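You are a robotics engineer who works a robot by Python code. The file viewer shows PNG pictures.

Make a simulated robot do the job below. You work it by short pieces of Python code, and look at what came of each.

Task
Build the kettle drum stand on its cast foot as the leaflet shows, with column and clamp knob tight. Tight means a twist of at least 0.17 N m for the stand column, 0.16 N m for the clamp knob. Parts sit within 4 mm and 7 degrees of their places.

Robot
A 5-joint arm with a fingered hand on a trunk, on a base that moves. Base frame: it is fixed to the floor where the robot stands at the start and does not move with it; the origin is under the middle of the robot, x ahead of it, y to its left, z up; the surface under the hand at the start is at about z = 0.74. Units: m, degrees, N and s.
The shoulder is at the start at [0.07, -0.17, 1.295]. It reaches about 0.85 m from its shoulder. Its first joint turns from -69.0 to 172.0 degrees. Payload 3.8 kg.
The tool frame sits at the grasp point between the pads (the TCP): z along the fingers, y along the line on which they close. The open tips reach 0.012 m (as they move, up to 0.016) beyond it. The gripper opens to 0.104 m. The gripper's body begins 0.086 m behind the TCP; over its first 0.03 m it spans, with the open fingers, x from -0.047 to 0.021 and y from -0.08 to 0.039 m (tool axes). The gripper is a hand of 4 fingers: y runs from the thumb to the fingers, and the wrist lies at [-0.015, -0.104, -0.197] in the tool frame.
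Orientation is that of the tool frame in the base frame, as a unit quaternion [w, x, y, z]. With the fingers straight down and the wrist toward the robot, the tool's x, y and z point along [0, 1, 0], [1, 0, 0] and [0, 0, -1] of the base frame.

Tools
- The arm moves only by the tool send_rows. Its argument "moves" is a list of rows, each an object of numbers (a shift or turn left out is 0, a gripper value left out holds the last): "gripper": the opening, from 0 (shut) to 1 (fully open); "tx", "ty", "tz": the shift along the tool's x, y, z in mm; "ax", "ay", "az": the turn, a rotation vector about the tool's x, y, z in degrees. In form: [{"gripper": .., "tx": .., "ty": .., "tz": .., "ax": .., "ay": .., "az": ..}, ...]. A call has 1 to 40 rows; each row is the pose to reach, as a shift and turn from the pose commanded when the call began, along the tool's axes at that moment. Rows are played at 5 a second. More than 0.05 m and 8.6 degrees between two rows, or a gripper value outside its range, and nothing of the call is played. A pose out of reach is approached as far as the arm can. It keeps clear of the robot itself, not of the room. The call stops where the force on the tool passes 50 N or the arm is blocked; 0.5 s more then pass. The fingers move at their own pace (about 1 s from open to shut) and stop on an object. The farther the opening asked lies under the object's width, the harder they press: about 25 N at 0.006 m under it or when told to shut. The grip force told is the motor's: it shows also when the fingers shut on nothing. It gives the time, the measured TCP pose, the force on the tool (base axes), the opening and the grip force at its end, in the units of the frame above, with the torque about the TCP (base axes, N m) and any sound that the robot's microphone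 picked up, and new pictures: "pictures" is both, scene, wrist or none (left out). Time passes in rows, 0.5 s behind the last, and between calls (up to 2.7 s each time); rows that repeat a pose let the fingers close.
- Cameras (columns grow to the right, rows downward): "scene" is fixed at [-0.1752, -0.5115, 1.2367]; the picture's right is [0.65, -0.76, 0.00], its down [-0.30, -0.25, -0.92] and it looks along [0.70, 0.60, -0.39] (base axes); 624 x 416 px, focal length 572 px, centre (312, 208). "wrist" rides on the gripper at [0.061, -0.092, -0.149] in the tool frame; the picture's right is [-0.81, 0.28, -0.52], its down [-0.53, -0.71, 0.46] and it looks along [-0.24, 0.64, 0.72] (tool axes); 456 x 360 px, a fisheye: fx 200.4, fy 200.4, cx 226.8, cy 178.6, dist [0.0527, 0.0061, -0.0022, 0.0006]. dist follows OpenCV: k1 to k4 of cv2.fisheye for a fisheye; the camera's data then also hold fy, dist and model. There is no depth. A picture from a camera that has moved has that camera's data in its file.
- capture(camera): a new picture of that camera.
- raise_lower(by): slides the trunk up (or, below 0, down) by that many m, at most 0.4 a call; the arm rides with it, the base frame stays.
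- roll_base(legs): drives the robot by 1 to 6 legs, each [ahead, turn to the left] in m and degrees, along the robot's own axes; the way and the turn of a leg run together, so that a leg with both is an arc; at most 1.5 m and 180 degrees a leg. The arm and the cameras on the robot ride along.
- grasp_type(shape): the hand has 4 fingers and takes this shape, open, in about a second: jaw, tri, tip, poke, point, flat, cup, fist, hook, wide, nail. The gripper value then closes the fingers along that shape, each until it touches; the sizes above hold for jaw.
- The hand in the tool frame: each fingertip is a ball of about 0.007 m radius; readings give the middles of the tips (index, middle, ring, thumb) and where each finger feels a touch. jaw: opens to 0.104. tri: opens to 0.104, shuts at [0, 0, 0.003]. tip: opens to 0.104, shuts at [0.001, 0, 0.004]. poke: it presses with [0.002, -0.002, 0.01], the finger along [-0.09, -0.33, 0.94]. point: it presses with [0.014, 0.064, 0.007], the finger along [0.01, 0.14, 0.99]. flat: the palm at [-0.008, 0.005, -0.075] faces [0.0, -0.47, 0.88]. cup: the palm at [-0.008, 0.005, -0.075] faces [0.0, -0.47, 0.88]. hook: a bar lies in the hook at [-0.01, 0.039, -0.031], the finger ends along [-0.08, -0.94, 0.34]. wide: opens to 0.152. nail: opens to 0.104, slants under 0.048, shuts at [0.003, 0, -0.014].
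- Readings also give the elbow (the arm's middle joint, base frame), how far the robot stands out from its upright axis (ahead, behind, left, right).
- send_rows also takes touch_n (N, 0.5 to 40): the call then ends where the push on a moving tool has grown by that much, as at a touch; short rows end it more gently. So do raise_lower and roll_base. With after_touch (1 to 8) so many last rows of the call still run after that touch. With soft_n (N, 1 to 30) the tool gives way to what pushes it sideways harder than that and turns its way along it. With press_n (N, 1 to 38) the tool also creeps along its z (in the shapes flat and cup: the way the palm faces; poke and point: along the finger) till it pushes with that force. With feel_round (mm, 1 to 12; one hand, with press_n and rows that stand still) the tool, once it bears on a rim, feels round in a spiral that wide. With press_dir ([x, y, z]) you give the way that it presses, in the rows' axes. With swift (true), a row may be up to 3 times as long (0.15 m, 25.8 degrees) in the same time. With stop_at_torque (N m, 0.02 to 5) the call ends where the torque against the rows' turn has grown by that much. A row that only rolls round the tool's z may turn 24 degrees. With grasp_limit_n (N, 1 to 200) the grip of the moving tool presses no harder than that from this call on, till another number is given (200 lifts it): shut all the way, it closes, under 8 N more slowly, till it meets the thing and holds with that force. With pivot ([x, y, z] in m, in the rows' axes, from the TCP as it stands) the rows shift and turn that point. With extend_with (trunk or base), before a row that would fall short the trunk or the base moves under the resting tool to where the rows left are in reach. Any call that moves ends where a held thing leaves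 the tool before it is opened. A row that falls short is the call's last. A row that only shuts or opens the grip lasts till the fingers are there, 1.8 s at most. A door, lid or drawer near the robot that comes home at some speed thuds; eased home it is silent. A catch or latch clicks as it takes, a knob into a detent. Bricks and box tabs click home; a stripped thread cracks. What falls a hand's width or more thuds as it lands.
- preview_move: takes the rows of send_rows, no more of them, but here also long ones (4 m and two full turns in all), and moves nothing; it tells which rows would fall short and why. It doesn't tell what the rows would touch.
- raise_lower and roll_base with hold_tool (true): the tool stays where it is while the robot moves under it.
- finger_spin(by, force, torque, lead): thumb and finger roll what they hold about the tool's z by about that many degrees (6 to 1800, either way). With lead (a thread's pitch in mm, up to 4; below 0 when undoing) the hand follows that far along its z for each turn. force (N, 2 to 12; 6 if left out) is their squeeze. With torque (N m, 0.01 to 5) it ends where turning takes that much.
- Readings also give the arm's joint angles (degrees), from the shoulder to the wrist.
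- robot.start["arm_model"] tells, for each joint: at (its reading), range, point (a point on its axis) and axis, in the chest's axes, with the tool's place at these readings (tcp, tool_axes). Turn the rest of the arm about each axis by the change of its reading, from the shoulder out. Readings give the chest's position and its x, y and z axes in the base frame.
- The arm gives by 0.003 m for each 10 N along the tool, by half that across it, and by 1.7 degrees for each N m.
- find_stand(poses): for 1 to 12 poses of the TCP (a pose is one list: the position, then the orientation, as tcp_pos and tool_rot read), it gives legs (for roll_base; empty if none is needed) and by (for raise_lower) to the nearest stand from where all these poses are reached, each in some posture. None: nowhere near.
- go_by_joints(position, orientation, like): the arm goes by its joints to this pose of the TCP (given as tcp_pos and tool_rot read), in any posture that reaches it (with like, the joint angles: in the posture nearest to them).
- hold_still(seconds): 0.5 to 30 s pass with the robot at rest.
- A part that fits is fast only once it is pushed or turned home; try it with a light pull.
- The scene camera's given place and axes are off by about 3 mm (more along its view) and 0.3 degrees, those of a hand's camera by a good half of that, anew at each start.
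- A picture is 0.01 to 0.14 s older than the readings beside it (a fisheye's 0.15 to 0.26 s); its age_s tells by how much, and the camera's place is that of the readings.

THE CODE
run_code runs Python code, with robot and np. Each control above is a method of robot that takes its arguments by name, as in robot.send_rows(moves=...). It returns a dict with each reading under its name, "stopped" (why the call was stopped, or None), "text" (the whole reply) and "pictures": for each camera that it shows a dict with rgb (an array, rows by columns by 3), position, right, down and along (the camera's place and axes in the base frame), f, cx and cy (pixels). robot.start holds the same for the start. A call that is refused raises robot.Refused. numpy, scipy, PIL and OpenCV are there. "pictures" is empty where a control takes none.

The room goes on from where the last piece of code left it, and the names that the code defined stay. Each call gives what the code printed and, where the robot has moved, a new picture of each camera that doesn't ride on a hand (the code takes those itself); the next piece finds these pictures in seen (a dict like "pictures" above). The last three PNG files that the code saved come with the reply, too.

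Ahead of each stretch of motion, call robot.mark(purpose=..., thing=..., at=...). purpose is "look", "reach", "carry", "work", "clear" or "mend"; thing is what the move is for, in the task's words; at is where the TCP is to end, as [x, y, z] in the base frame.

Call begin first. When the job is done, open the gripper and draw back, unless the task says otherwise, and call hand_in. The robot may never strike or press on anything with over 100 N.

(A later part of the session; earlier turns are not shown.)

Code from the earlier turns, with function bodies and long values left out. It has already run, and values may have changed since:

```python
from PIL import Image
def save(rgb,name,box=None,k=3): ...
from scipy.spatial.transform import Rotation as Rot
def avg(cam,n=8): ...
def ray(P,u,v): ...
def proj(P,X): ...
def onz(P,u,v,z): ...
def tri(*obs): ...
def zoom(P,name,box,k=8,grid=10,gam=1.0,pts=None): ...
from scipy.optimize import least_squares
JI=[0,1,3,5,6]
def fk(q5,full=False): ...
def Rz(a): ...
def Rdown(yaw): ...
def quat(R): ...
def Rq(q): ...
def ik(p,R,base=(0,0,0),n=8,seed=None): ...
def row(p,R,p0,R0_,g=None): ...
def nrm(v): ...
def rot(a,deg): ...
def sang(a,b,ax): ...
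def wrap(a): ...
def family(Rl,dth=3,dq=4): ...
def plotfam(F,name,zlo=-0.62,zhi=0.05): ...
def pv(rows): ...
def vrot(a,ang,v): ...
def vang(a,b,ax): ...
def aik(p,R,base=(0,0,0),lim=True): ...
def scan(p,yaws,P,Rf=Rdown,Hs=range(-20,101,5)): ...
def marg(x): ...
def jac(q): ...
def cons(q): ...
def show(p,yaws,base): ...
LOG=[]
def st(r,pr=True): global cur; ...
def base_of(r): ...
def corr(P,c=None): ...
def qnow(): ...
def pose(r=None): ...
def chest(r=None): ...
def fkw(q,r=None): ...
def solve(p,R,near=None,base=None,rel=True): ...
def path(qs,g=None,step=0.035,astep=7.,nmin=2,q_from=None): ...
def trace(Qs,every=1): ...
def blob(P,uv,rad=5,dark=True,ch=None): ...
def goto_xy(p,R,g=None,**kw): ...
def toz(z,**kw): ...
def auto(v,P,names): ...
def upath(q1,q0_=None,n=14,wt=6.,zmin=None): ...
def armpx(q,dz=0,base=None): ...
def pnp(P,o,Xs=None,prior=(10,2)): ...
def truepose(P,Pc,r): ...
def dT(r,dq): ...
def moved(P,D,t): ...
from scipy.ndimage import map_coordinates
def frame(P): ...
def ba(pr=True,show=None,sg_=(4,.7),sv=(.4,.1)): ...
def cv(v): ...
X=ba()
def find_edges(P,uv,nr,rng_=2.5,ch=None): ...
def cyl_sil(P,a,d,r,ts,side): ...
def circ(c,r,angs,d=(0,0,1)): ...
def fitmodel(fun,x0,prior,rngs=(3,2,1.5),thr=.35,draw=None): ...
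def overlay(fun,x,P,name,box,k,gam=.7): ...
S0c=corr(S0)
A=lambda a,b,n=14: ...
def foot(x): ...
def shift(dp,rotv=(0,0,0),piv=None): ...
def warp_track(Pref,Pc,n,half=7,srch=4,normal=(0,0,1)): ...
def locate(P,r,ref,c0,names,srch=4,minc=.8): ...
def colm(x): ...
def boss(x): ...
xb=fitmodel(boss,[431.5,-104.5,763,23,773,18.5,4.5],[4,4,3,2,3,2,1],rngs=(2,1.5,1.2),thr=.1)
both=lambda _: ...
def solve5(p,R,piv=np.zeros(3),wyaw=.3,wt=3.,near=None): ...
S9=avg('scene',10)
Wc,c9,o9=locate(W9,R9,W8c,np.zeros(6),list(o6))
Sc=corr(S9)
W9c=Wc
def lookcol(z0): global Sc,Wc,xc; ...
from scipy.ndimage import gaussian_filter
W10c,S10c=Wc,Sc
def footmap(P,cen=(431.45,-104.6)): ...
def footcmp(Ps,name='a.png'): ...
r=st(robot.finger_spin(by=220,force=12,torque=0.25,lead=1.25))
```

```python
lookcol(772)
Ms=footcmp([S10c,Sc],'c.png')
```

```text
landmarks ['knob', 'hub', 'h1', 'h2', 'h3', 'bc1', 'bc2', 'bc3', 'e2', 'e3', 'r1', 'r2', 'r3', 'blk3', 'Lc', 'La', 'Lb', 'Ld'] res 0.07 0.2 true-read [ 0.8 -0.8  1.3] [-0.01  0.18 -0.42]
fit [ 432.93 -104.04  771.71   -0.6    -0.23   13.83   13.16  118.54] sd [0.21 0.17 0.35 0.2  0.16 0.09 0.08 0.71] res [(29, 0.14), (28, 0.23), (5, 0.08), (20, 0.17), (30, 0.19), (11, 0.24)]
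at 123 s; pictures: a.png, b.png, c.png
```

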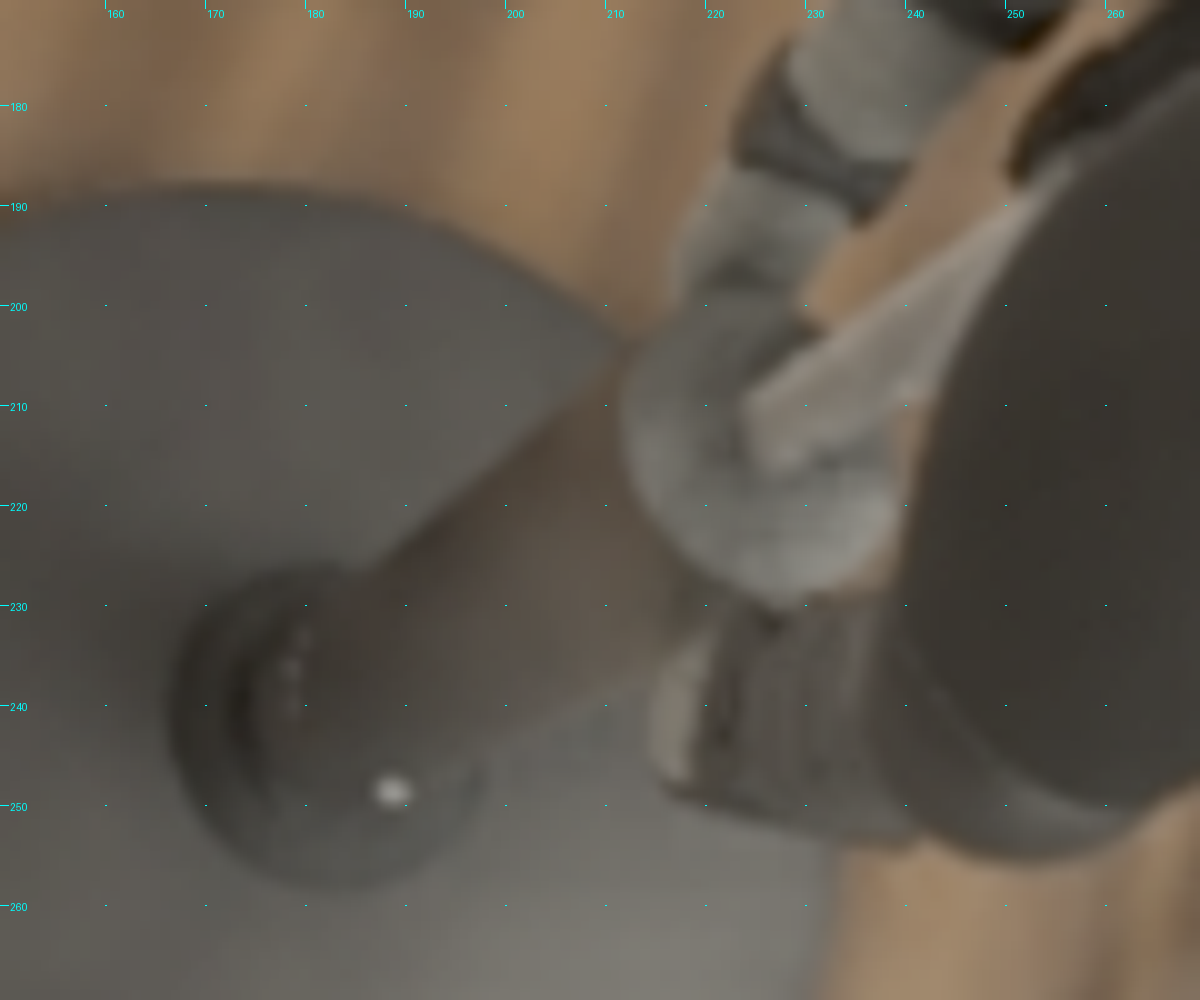

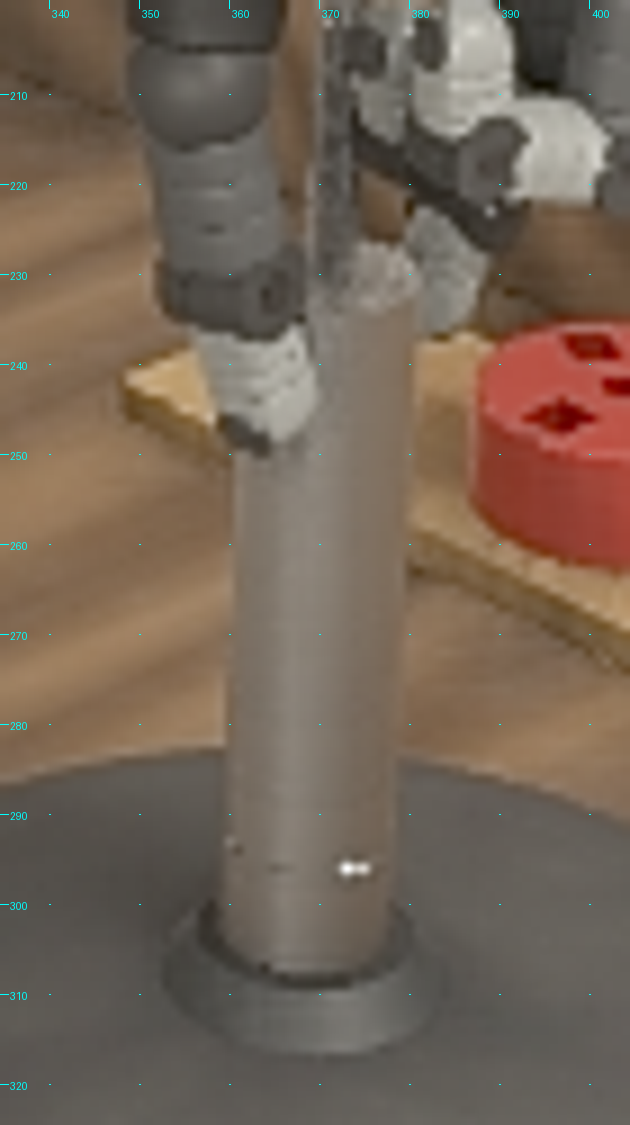

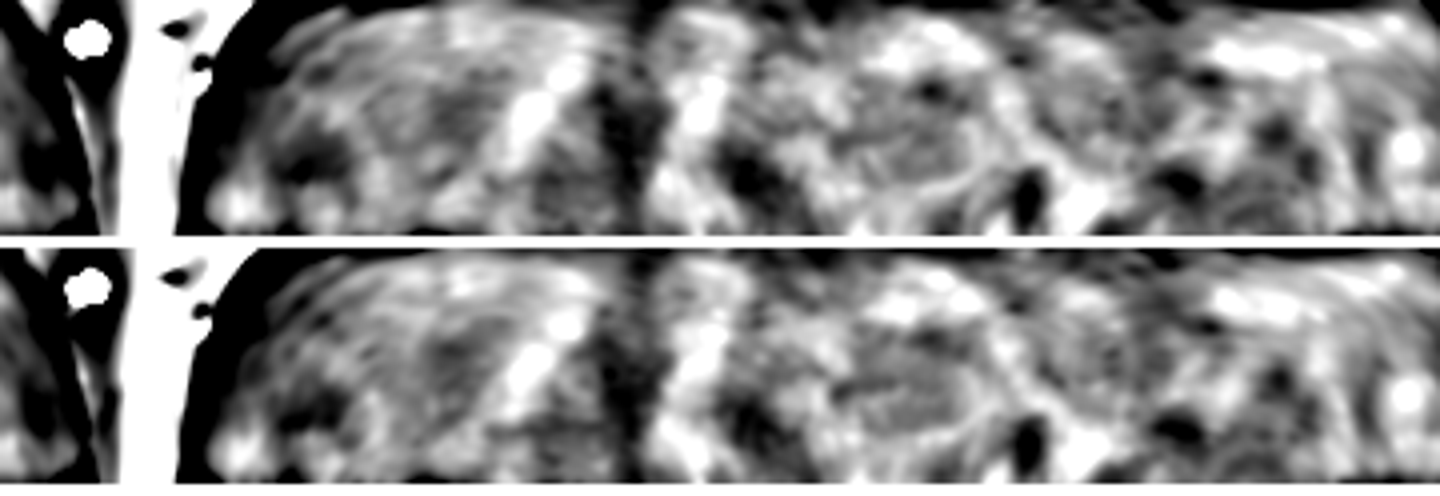

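```python
PIV=np.array([0.0036,0.0005,0.004])
def twist_rows(deg,n,piv=PIV,g=0.0,wt=.3):
    p,R=pose(); qs=[];q=qnow()
    import io,contextlib
    for a in np.linspace(deg/n,deg,n):
        Rn=Rz(a)@R; pn=p+R@piv-Rn@piv
        with contextlib.redirect_stdout(io.StringIO()): q=solve5(pn,Rn,piv,wyaw=10,wt=wt,near=q)
        qs.append(q)
    p0,Ra=fk(qnow()); return [row(*fk(q),p0,Ra,g) for q in qs],np.array(qs)
robot.mark(purpose='work',thing='stand column',at=cur['tcp_pos'])
st(robot.send_rows(moves=[{'gripper':0.0}])); print(cur['fingertips'])
rows,Qs=twist_rows(-16,16); trace(Qs,4); print(pv(rows))
r=st(robot.send_rows(moves=rows,stop_at_torque=0.24)); print(r['text'])
```

```text
t 124.6 stop None | tcp [0.4305, -0.106, 0.8838] yaw -11.7 zaxis [-0.01   0.041 -0.999] | F [-3.9, 0.2, 0.1] T [-0.03, -0.01, -0.08] | w 0.0182 24.6 | q [-25.9, 39.5, 0.0, 105.9, 0.0, -64.8, 81.2] chest [-0.1021, -0.0437, 1.4175]
    {'mean force': [-1.91, 0.5, 0.15], 'touch': [[0.0005, 0.0142, 0.004], None, None, [-0.0004, -0.0128, 0.0031]], "joints allow a turn about the tool's z of": [0.0, 0.0]}
[[0.0011, 0.0184, 0.0043], [-0.0076, -0.0025, -0.0521], [-0.0246, -0.0075, -0.0603], [-0.0002, -0.0169, 0.0027]]
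    [-26.  39. 106. -66.  82.] [ 0.43  -0.107  0.882] tilt 2.6 yaw -13
    [-24.  38. 106. -69.  84.] [ 0.43  -0.107  0.882] tilt 3.0 yaw -17
    [-23.  38. 106. -72.  86.] [ 0.43  -0.107  0.882] tilt 3.4 yaw -21
    [-22.  37. 105. -75.  88.] [ 0.43  -0.107  0.882] tilt 3.9 yaw -25
    [-21.  36. 105. -77.  90.] [ 0.43  -0.107  0.882] tilt 4.2 yaw -28
every row is in reach
t 128.5 stop None | tcp [0.4293, -0.1062, 0.8816] yaw -27.2 zaxis [-0.032  0.067 -0.997] | F [-3.0, -1.2, 0.2] T [-0.04, -0.02, 0.1] | w 0.0176 24.9 | q [-21.3, 36.5, 0.0, 105.1, 0.0, -76.3, 90.2] chest [-0.1016, -0.0439, 1.4175]
    {'touch': [[0.0029, 0.0125, 0.0035], None, None, [-0.0009, -0.0125, 0.0027]], "joints allow a turn about the tool's z of": [0.0, -10.0]}
time: 128.5
tcp_pos: [0.4293, -0.1062, 0.8816]
tool_rot: [-0.037, 0.853, 0.52, 0.004]
contact_force: [-3.0, -1.2, 0.2]
wrist_torque: [-0.04, -0.02, 0.1]
grip_width: 0.0176
gripper_force: 24.9
shape: tip
fingertips: [[0.001, 0.0169, 0.0038], [-0.0074, -0.0028, -0.0592], [-0.0247, -0.0036, -0.0645], [-0.0036, -0.0165, 0.0034]]
touch: [[0.0029, 0.0125, 0.0035], -, -, [-0.0009, -0.0125, 0.0027]]
joint angles: [-21.3, 36.5, 0.0, 105.1, 0.0, -76.3, 90.2]
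elbow: [0.1644, -0.301, 1.1522]
joints allow a turn about the tool's z of: [0.0, -10.0]
trunk travel left (down, up): [-0.87, 0.07]
robot x, y, heading: [-0.1046, -0.0428, 45.8]
stands out: [0.364, 0.272, 0.309, 0.48]
chest position: [-0.1016, -0.0439, 1.4175]
chest axes: [[0.6943, 0.7197, 0.0004], [-0.7197, 0.6943, 0.0002], [-0.0001, -0.0004, 1.0]]
at 128 s; pictures: scene
```

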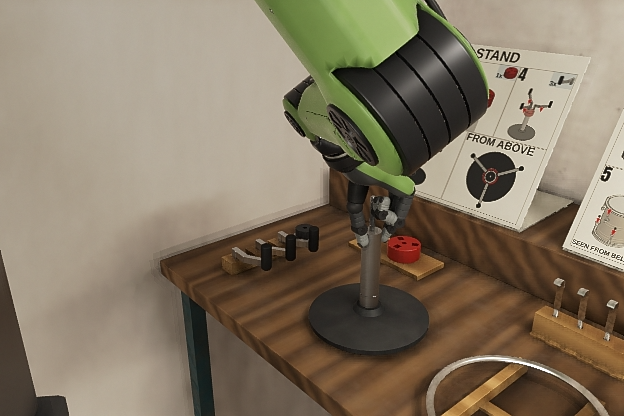

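```python
rows,Qs=twist_rows(-20,10); trace(Qs,3); print(pv(rows))
r=st(robot.send_rows(moves=rows,stop_at_torque=0.16)); print(r['fingertips'])
```

```text
[-21.  36. 105. -78.  91.] [ 0.43  -0.107  0.882] tilt 4.4 yaw -29
    [-19.  35. 104. -82.  95.] [ 0.43  -0.107  0.882] tilt 4.9 yaw -35
    [-17.  34. 103. -86.  99.] [ 0.429 -0.107  0.882] tilt 5.3 yaw -41
    [-15.  33. 102. -89. 103.] [ 0.429 -0.107  0.882] tilt 5.6 yaw -47
    [-15.  33. 102. -89. 103.] [ 0.429 -0.107  0.882] tilt 5.6 yaw -47
every row is in reach
t 131.5 stop None | tcp [0.4237, -0.1108, 0.8826] yaw -47.6 zaxis [-0.039  0.083 -0.996] | F [-11.1, -7.5, 0.4] T [-0.07, -0.05, 0.16] | w 0.0166 24.9 | q [-15.3, 33.0, 0.0, 102.3, 0.0, -90.0, 102.3] chest [-0.1037, -0.0445, 1.418]
    {'touch': [[0.0017, 0.0106, 0.0024], None, None, [0.0022, -0.0108, 0.0038]], "joints allow a turn about the tool's z of": [10.0, -20.0]}
[[0.0006, 0.0139, 0.0028], [-0.0074, -0.0028, -0.0592], [-0.0247, -0.0036, -0.0645], [0.0, -0.0145, 0.0029]]
at 131 s; pictures: scene
```

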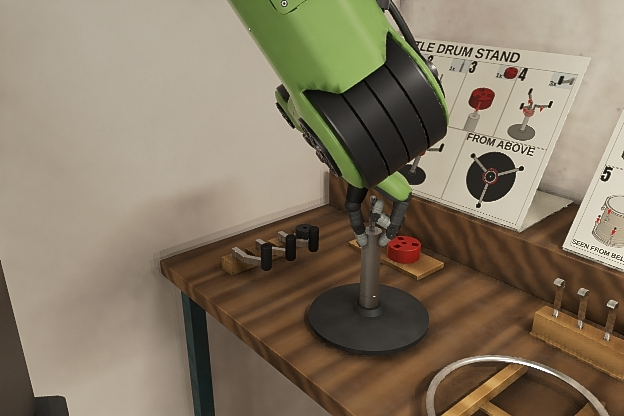

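```python
W11=avg('wrist',8); S11=avg('scene',10)
zoom(W11,'a.png',(150,160,280,270),9,gam=.6);zoom(S11,'b.png',(335,200,405,325),9,gam=.6)
Ms=footcmp([S10c,corr(S11)],'c.png')
```

```text
at 131 s; pictures: a.png, b.png, c.png
```

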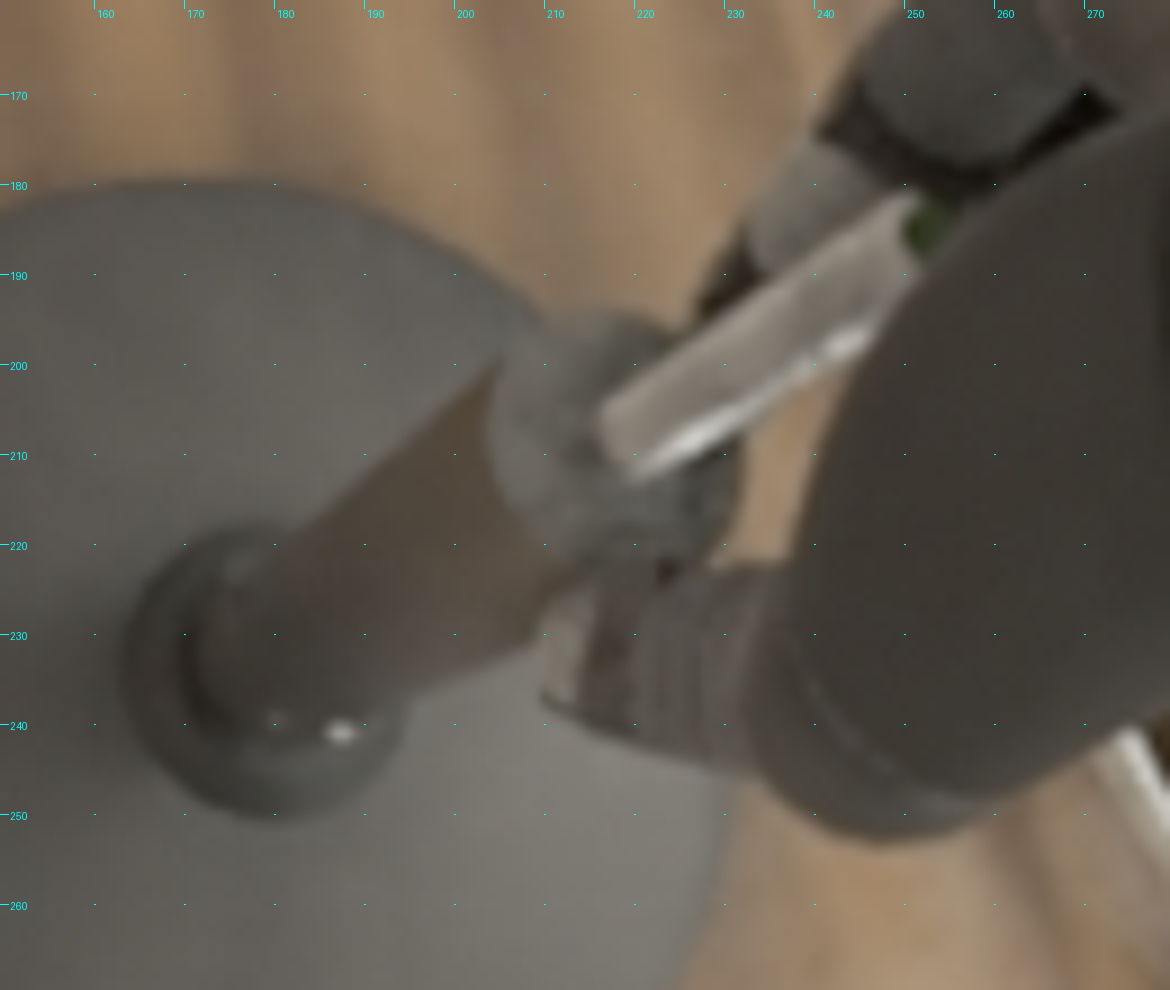

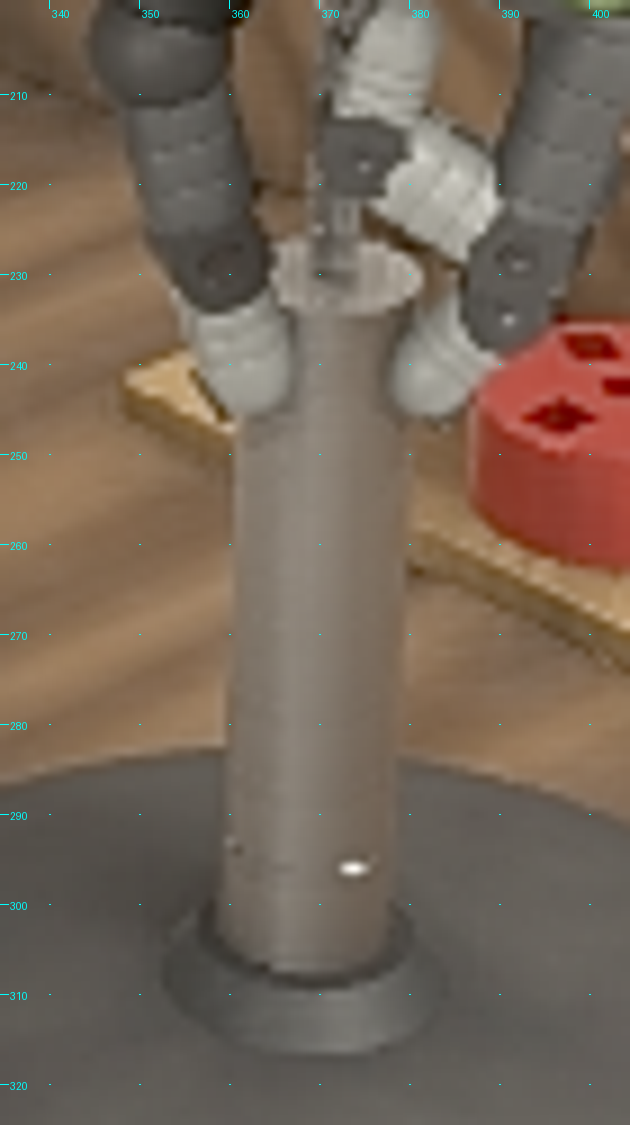

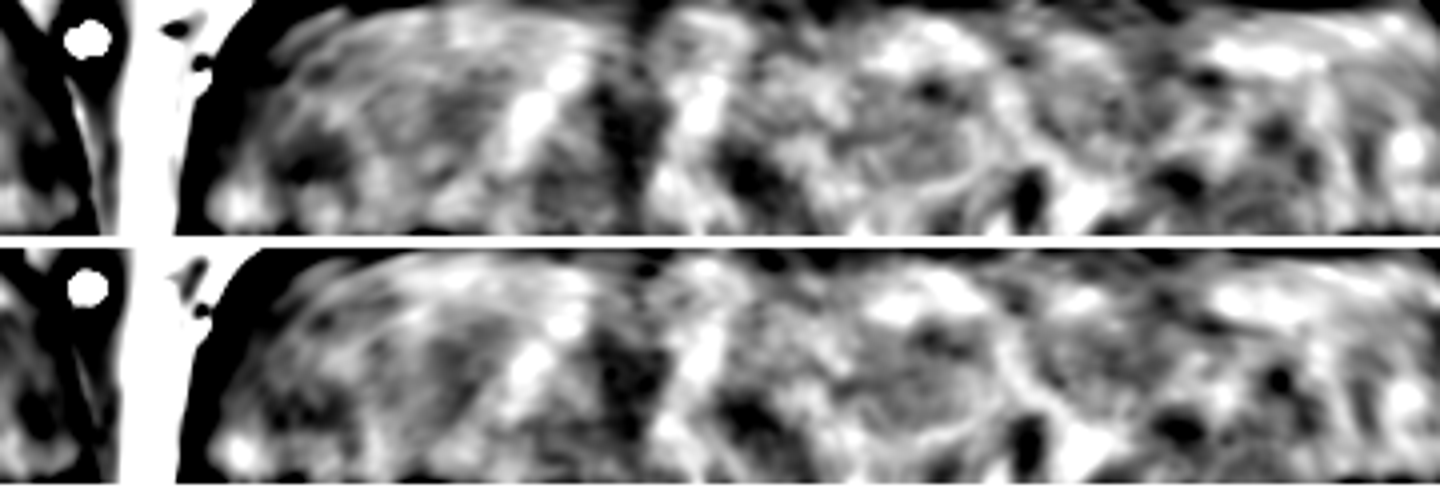

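```python
robot.mark(purpose='mend',thing='stand column',at=[0.429,-0.107,0.942])
st(robot.send_rows(moves=[{'gripper':0.35},{'gripper':0.55},{'gripper':0.6}]))
st(robot.raise_lower(by=0.06))
AXC=np.array([0.4317,-0.1043])   # column axis, landmark frame
for yaw in range(25,101,5):
    q,dz=solve(np.r_[AXC,0.882],Rdown(yaw),near=np.array([-53,85,108,-15,80])); print(yaw,q.round(0),'%.4f'%(cur['chest position'][2]+dz))
```

```text
t 134.2 stop None | tcp [0.4257, -0.1101, 0.8807] yaw -47.6 zaxis [-0.039  0.083 -0.996] | F [0.3, -0.8, 0.3] T [-0.01, -0.01, 0.01] | w 0.0634 0.1 | q [-15.3, 33.0, 0.0, 102.2, 0.0, -89.9, 102.4] chest [-0.1017, -0.0435, 1.4181]
    {'mean force': [-3.79, -1.62, 0.38], "joints allow a turn about the tool's z of": [10.0, -30.0]}
t 135.4 stop None | tcp [0.4259, -0.1097, 0.9396] yaw -47.7 zaxis [-0.037  0.084 -0.996] | F [0.0, -0.1, 0.6] T [-0.01, 0.03, 0.02] | w 0.0634 0.0 | q [-15.4, 33.0, 0.0, 102.3, 0.0, -89.9, 102.5] chest [-0.1023, -0.0437, 1.4775]
25 [-53.  83. 117. -40. 100.] 1.3334
30 [-53.  81. 115. -35.  94.] 1.3400
35 [-52.  80. 113. -30.  89.] 1.3449
40 [-53.  81. 111. -25.  85.] 1.3483
45 [-53.  81. 109. -20.  82.] 1.3502
50 [-53.  82. 108. -15.  79.] 1.3510
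55 [-54.  83. 106. -11.  76.] 1.3508
60 [-55.  85. 104.  -6.  73.] 1.3498
65 [-55.  86. 103.  -2.  71.] 1.3480
70 [-56.  88. 101.   3.  68.] 1.3457
75 [-57.  90. 100.   7.  66.] 1.3428
80 [-57.  92.  98.  11.  64.] 1.3396
85 [-58.  94.  97.  15.  61.] 1.3360
90 [-59.  96.  96.  19.  59.] 1.3322
95 [-60.  98.  94.  23.  56.] 1.3282
100 [-61. 100.  93.  27.  54.] 1.3243
at 135 s; pictures: scene
```

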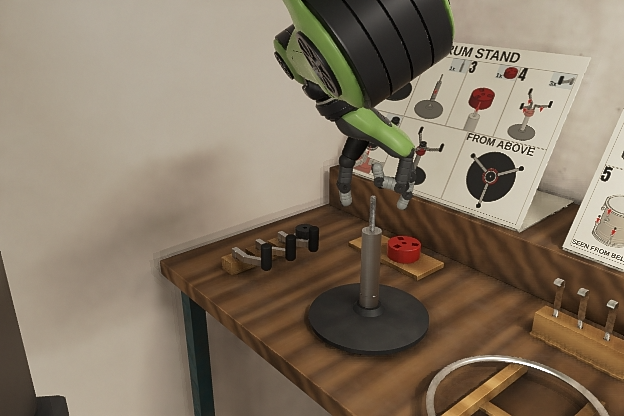

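```python
print('planned q',Qs[-1].round(2))
for r in LOG[8:]:
    q=np.array(r['joint angles'])[JI]; pm,Rm=fkw(q,r); p,R=pose(r); print(r['time'],q,((p-pm)*1000).round(1),np.degrees(Rot.from_matrix(R@np.linalg.inv(Rm)).as_rotvec()).round(2))
rA=[r for r in LOG if r['time']==128.5][0]; rB=[r for r in LOG if r['time']==134.2][0]
pa,Ra=fkw(Qs[-1],rB); pb,Rb=fkw(np.array(rB['joint angles'])[JI],rB); print('fk actual - fk planned',(pb-pa)*1000,np.degrees(Rot.from_matrix(Rb@np.linalg.inv(Ra)).as_rotvec()),cons(Qs[-1]))
print(rows[-1])
```

```text
planned q [-15.13  33.05 102.36 -89.35 102.54]
22.1 [-26.3  41.8 113.4 -75.2  84.4] [ 0.6  0.5 -1.1] [-0.02  0.14 -0.03]
23.2 [-22.9  38.4 106.5 -70.3  81.1] [-0.1  1.4 -1.3] [0.01 0.02 0.06]
23.8 [-23.1  38.5 106.5 -70.3  81.2] [-0.5  0.5  0.3] [ 0.    0.07 -0.05]
24.7 [-26.6  40.7 107.7 -65.9  82.3] [-0.1  0.1  0.4] [-0.1  -0.08  0.07]
26.2 [-26.4  40.4 107.4 -65.7  82. ] [ 0.3 -0.7 -0. ] [-0.07  0.05 -0.04]
48.6 [-26.3  40.2 107.1 -65.6  81.8] [ 0.2 -0.5 -0.8] [ 0.02  0.07 -0.  ]
100.5 [-25.9  39.7 106.1 -64.9  81.2] [ 0.4 -0.9 -0.3] [ 0.01  0.03 -0.02]
123.3 [-25.8  39.6 105.9 -64.8  81.1] [-0.   0.5  0.1] [ 0.01 -0.01 -0.01]
124.6 [-25.9  39.5 105.9 -64.8  81.2] [0.1 1.2 1.6] [-0.04 -0.09  0.13]
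128.5 [-21.3  36.5 105.1 -76.3  90.2] [-0.7  1.2 -0.7] [0.06 0.05 0.13]
131.5 [-15.3  33.  102.3 -90.  102.3] [-1.1 -0.7  0.3] [0.01 0.25 0.01]
134.2 [-15.3  33.  102.2 -89.9 102.4] [-0.3 -0.2 -0.4] [0.05 0.18 0.08]
135.4 [-15.4  33.  102.3 -89.9 102.5] [ 1.   0.4 -0.9] [ 0.05  0.1  -0.  ]
fk actual - fk planned [-2.76593044 -3.5486073  -1.62571878] [-0.63637952  0.53886947 -0.2606299 ] [-0.28328627 -0.78634694  0.54900581  8.60975054 -0.22129402  0.32780448]
{'tx': 0.27971621424000526, 'ty': -1.1657431172386252, 'tz': 0.06859884911802816, 'ax': 0.7691427501543194, 'ay': 1.4141313743773123, 'az': 20.00537033854677, 'gripper': 0.0}
at 135 s; pictures: none, as the robot has not moved
```

```python
tg=np.r_[AXC,0.879]
q,dz=solve(tg,Rdown(68),near=np.array([-53,85,108,-15,80])); print(q,dz)
qs=upath(q,wt=2.); rows,Qs=path(qs,g=0.55,step=0.03,astep=8); trace(Qs); print(pv(rows))
```

```text
[-55.66229826  87.35555642 101.90826478   1.1118304   69.43278601] -0.13380329226610968
    [-17.  34. 103. -88. 101.] [ 0.427 -0.118  0.942] tilt 4.3 yaw -45
    [-20.  37. 104. -85.  99.] [ 0.43  -0.13   0.945] tilt 2.6 yaw -40
    [-24.  40. 105. -80.  96.] [ 0.432 -0.142  0.948] tilt 1.0 yaw -33
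    [-28.  42. 107. -74.  93.] [ 0.43  -0.148  0.949] tilt 0.3 yaw -25
    [-32.  45. 108. -67.  91.] [ 0.427 -0.151  0.951] tilt 0.2 yaw -17
    [-35.  48. 109. -61.  89.] [ 0.423 -0.153  0.953] tilt 0.4 yaw -10
    [-39.  51. 109. -55.  87.] [ 0.42  -0.153  0.956] tilt 0.5 yaw -2
    [-42.  55. 110. -48.  85.] [ 0.418 -0.152  0.959] tilt 0.5 yaw 6
    [-45.  59. 109. -42.  83.] [ 0.417 -0.149  0.964] tilt 0.5 yaw 14
    [-47.  63. 109. -36.  82.] [ 0.417 -0.145  0.969] tilt 0.4 yaw 21
    [-49.  67. 108. -29.  80.] [ 0.418 -0.14   0.975] tilt 0.3 yaw 29
    [-51.  71. 107. -23.  78.] [ 0.42  -0.134  0.982] tilt 0.3 yaw 37
    [-53.  75. 106. -17.  76.] [ 0.423 -0.127  0.989] tilt 0.2 yaw 45
    [-54.  79. 105. -11.  74.] [ 0.425 -0.12   0.996] tilt 0.1 yaw 52
    [-55.  83. 103.  -5.  72.] [ 0.428 -0.112  1.005] tilt 0.1 yaw 60
    [-55.  86. 102.  -1.  70.] [ 0.43  -0.107  1.011] tilt 0.0 yaw 65
    [-56.  87. 102.   1.  69.] [ 0.431 -0.105  1.014] tilt 0.0 yaw 68
    [-56.  87. 102.   1.  69.] [ 0.431 -0.105  1.014] tilt 0.0 yaw 68
every row is in reach
at 135 s; pictures: scene
```

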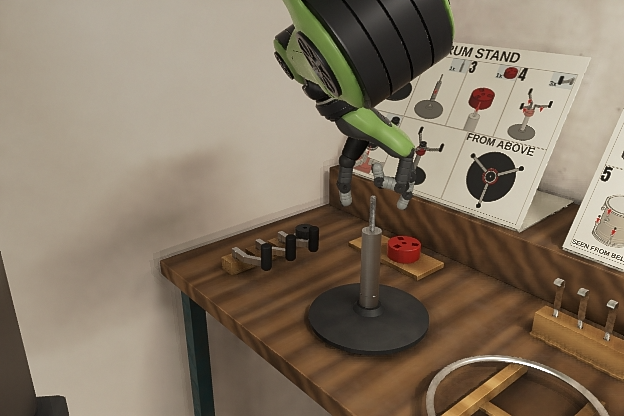

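```python
robot.mark(purpose='reach',thing='stand column',at=tg.tolist())
st(robot.grasp_type(shape='tri')); print(cur['fingertips'])
rows,Qs=path(qs,g=0.5,step=0.03,astep=8)
st(robot.send_rows(moves=rows)); print(cur['fingertips'])
toz(0.915)
```

```text
t 136.3 stop None | tcp [0.426, -0.1096, 0.94] yaw -47.7 zaxis [-0.037  0.084 -0.996] | F [-0.4, -0.4, 0.4] T [0.02, -0.02, -0.03] | w 0.0955 0.1 | q [-15.4, 33.0, 0.0, 102.4, 0.0, -90.0, 102.5] chest [-0.1023, -0.0437, 1.4774]
[[0.0078, 0.0564, 0.0032], [-0.0089, 0.0551, 0.0051], [-0.0246, -0.0071, -0.0559], [0.0003, -0.0584, 0.0011]]
t 140.3 stop None | tcp [0.4307, -0.1034, 1.0151] yaw 68.2 zaxis [-0.003 -0.004 -1.   ] | F [0.1, 0.0, 0.5] T [-0.02, 0.03, 0.02] | w 0.0518 0.1 | q [-55.7, 87.5, 0.0, 102.1, 0.0, 1.0, 69.4] chest [-0.1019, -0.0439, 1.4789]
    {"joints allow a turn about the tool's z of": [0.0, 0.0]}
[[0.0081, 0.0326, 0.004], [-0.0092, 0.034, 0.0038], [-0.0239, -0.0071, -0.0547], [-0.0002, -0.0337, 0.0036]]
t 142.0 stop None | tcp [0.43, -0.1032, 0.9129] yaw 68.1 zaxis [-0.    -0.002 -1.   ] | F [0.4, 0.4, 0.0] T [-0.02, -0.01, 0.03] | w 0.0518 0.1 | q [-55.7, 87.6, 0.0, 102.1, 0.0, 1.0, 69.6] chest [-0.1013, -0.0432, 1.3779]
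at 142 s; pictures: scene
```

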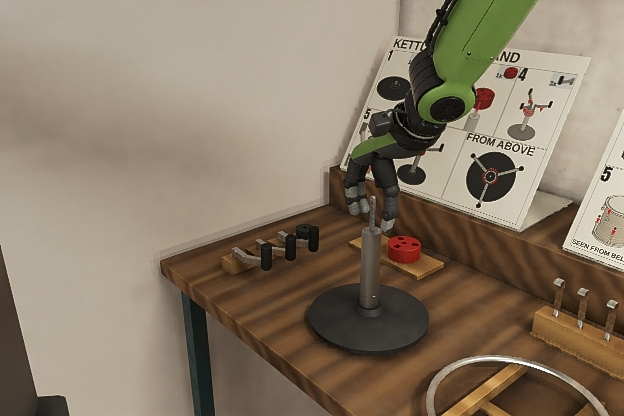

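```python
W12=avg('wrist',10); S12=avg('scene',10); R12=cur
p,R=pose(); print(cur['fingertips'])
pts=[np.r_[AXC,0.891],np.r_[AXC,0.941]]
zoom(W12,'a.png',(150,160,280,290),9,gam=.7,pts=proj(corr(W12),np.vstack([pts,circ(pts[0],.014,A(0,330,12)),circ(np.r_[xb[:3]]/1000,.0239,A(0,330,12))])))
zoom(S12,'b.png',(335,150,415,325),7,gam=.7,pts=proj(corr(S12),pts+[p+R@np.array(t) for t in cur['fingertips']]))
zoom(W12,'c.png',(0,0,456,360),3,grid=20,gam=.8,pts=proj(corr(W12),list(X.values())))
```

```text
[[0.0081, 0.0326, 0.004], [-0.0092, 0.034, 0.0038], [-0.0239, -0.0071, -0.0547], [-0.0002, -0.0337, 0.0036]]
at 142 s; pictures: a.png, b.png, c.png
```

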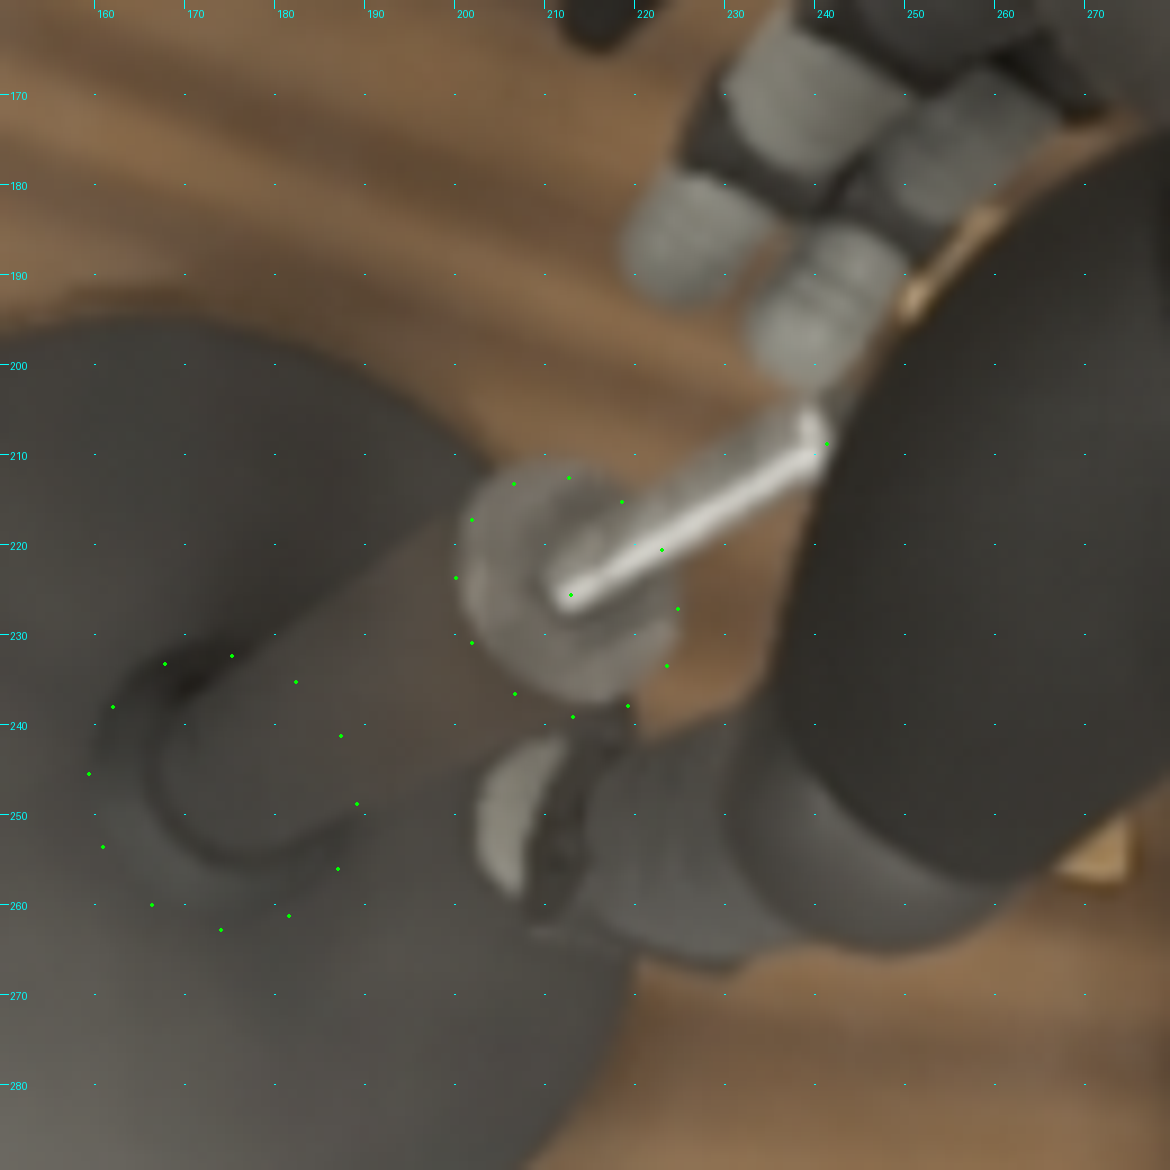

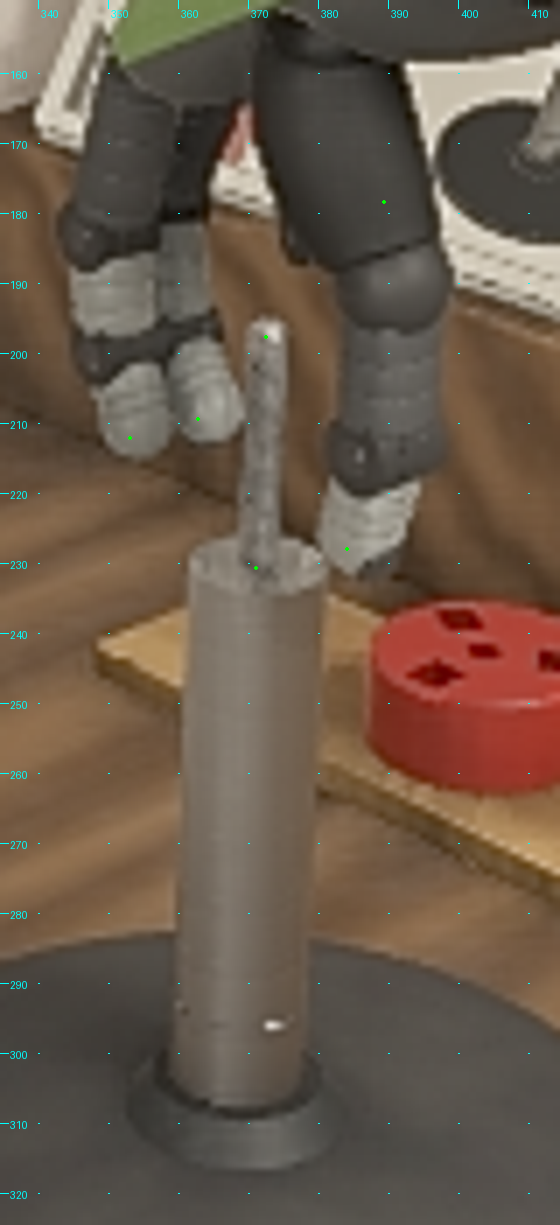

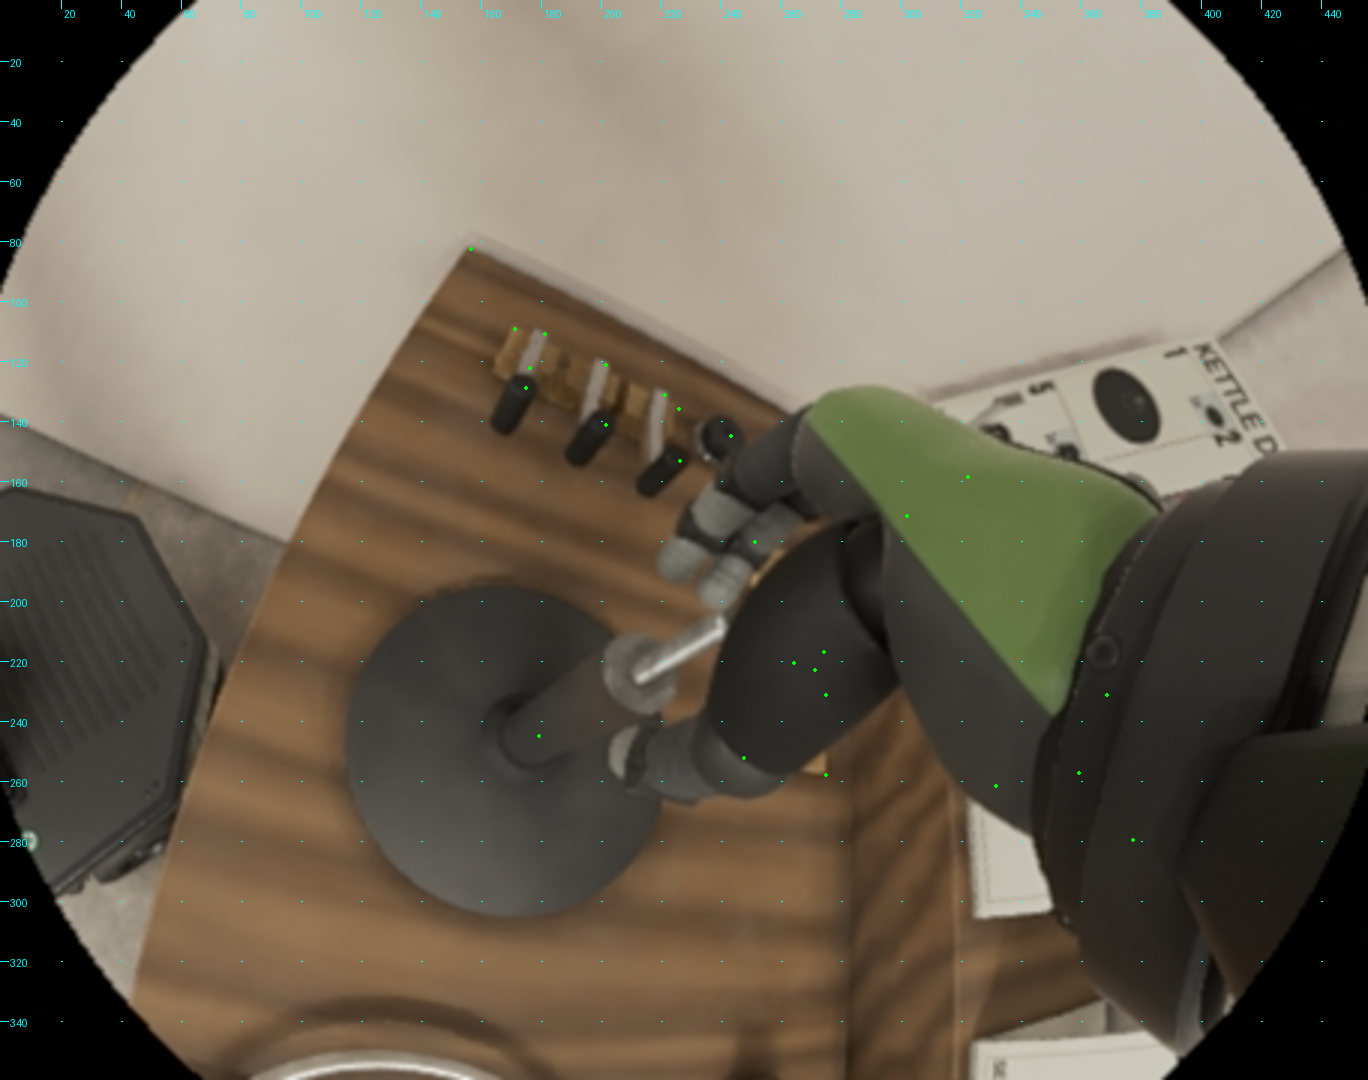

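```python
robot.mark(purpose='reach',thing='stand column',at=[0.4307,-0.1027,0.879])
toz(0.882)
q,dz=solve(np.array([0.4308,-0.1027,0.879]),Rdown(62)); print(q,dz)
rows,Qs=path(q,g=0.36,nmin=2)
rows+= [dict(rows[-1],gripper=0.0)]
st(robot.send_rows(moves=rows)); print(cur['fingertips'])
```

```text
t 143.1 stop None | tcp [0.4315, -0.104, 0.8837] yaw 68.1 zaxis [-0.    -0.002 -1.   ] | F [0.1, -0.1, -0.1] T [-0.01, -0.03, 0.05] | w 0.0518 0.1 | q [-55.7, 87.6, 0.0, 102.0, 0.0, 1.0, 69.6] chest [-0.1013, -0.0428, 1.3466]
[-54.82351323  85.59803392 104.11832512  -4.55131787  72.67193745] -0.0027514362991684234
t 145.1 stop None | tcp [0.4296, -0.102, 0.8807] yaw 62.1 zaxis [-0.004  0.001 -1.   ] | F [-1.3, 0.3, 0.1] T [0.03, -0.02, 0.04] | w 0.0205 17.5 | q [-55.0, 85.7, 0.0, 104.1, 0.0, -4.4, 72.6] chest [-0.1012, -0.0437, 1.3459]
    {'touch': [[0.0058, 0.0121, 0.004], [-0.0076, 0.0141, 0.0031], None, [-0.0013, -0.013, 0.0019]], "joints allow a turn about the tool's z of": [0.0, 0.0]}
[[0.0089, 0.0156, 0.0031], [-0.0087, 0.0177, 0.0041], [-0.0248, -0.0068, -0.0566], [0.0001, -0.0173, 0.0031]]
at 145 s; pictures: scene
```

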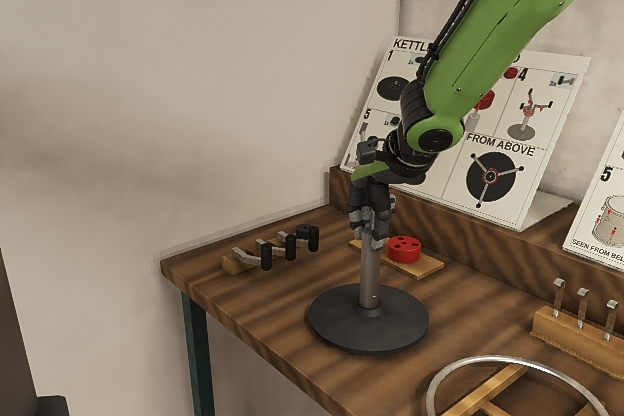

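```python
robot.mark(purpose='work',thing='stand column',at=cur['tcp_pos'])
def twist_rows(deg,n,piv=PIV,g=0.0,wt=.3,wz=3000):
    p,R=pose(); qs=[];q=qnow(); pm,Rm=fkw(q); dp=p-pm; D=R@np.linalg.inv(Rm)
    for a in np.linspace(deg/n,deg,n):
        Rn=Rz(a)@R
        def f(q):
            pp,RR=fkw(q);RR=D@RR; e=np.degrees(Rot.from_matrix(RR@Rn.T).as_rotvec())
            return np.r_[(pp+dp+RR@piv-p-R@piv)*[10000,10000,wz],e*[wt,wt,10]]
        q=least_squares(f,q).x; qs.append(q)
    p0,Ra=fk(qnow()); return [row(*fk(q),p0,Ra,g) for q in qs],np.array(qs)
rows,Qs=twist_rows(-28,16,np.array([-0.0015,0.0008,0.004]),wt=2,wz=1000); trace(Qs,3); print(pv(rows))
r=st(robot.send_rows(moves=rows,stop_at_torque=0.22)); print(r['fingertips'])
```

```text
[-55.  85. 105.  -6.  74.] [ 0.43  -0.103  0.88 ] tilt 0.3 yaw 60
    [-54.  84. 106. -11.  77.] [ 0.43  -0.103  0.879] tilt 0.5 yaw 55
    [-54.  83. 108. -16.  80.] [ 0.43  -0.103  0.879] tilt 0.5 yaw 50
    [-53.  82. 110. -21.  83.] [ 0.43  -0.103  0.88 ] tilt 0.2 yaw 45
    [-52.  80. 112. -26.  85.] [ 0.43  -0.103  0.881] tilt 0.4 yaw 39
    [-51.  77. 113. -30.  87.] [ 0.431 -0.103  0.881] tilt 1.3 yaw 34
    [-51.  77. 113. -30.  87.] [ 0.431 -0.103  0.881] tilt 1.3 yaw 34
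every row is in reach
t 149.6 stop stopped in row 11: the torque grew by the amount asked; the commanded pose is now the measured one | tcp [0.4298, -0.1031, 0.8809] yaw 45.1 zaxis [ 0.001  0.002 -1.   ] | F [-2.1, -1.0, 1.7] T [0.01, 0.01, 0.22] | w 0.0166 25.2 | q [-52.9, 81.5, 0.0, 110.0, 0.0, -20.6, 82.4] chest [-0.1024, -0.0419, 1.347]
    {'touch': [[0.0066, 0.0107, 0.004], [-0.0071, 0.0126, 0.0033], None, [-0.0022, -0.0139, 0.0026]], "joints allow a turn about the tool's z of": [0.0, -20.0], 'stopped in row 11': 'the torque grew by the amount asked; the commanded pose is now the measured one'}
[[0.0085, 0.0153, 0.0043], [-0.0087, 0.0177, 0.0041], [-0.0245, -0.0042, -0.0659], [-0.0022, -0.018, 0.0027]]
at 150 s; pictures: scene
```

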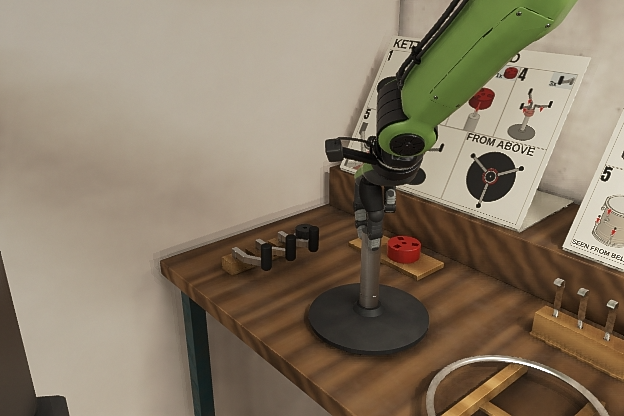

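```python
S13=avg('scene',8)
rows,Qs=twist_rows(-4,3,np.array([-0.0015,0.0008,0.004]),wt=2,wz=1000)
r=st(robot.send_rows(moves=rows,stop_at_torque=0.08)); print(r['fingertips'])
S14=avg('scene',8)
Image.fromarray(np.hstack([np.clip(S['rgb'][275:320,350:390],0,255).astype(np.uint8) for S in(S12,S13,S14)])).resize((1200,450),Image.BICUBIC).save('a.png')
Ms=footcmp([S0c,corr(S14)],'c.png')
```

```text
t 150.7 stop None | tcp [0.4296, -0.1031, 0.8809] yaw 41.2 zaxis [-0.003  0.008 -1.   ] | F [-0.4, -0.2, 0.1] T [0.01, 0.0, 0.29] | w 0.0167 25.1 | q [-52.4, 80.2, 0.0, 111.1, 0.0, -23.8, 84.3] chest [-0.1019, -0.0418, 1.347]
    {'touch': [[0.0064, 0.0108, 0.0038], [-0.007, 0.0127, 0.0039], None, [-0.0011, -0.013, 0.0027]], "joints allow a turn about the tool's z of": [0.0, 0.0]}
[[0.0085, 0.0153, 0.0043], [-0.0087, 0.0177, 0.0041], [-0.0245, -0.0042, -0.0659], [-0.0004, -0.018, 0.0029]]
at 151 s; pictures: scene, a.png, c.png
```

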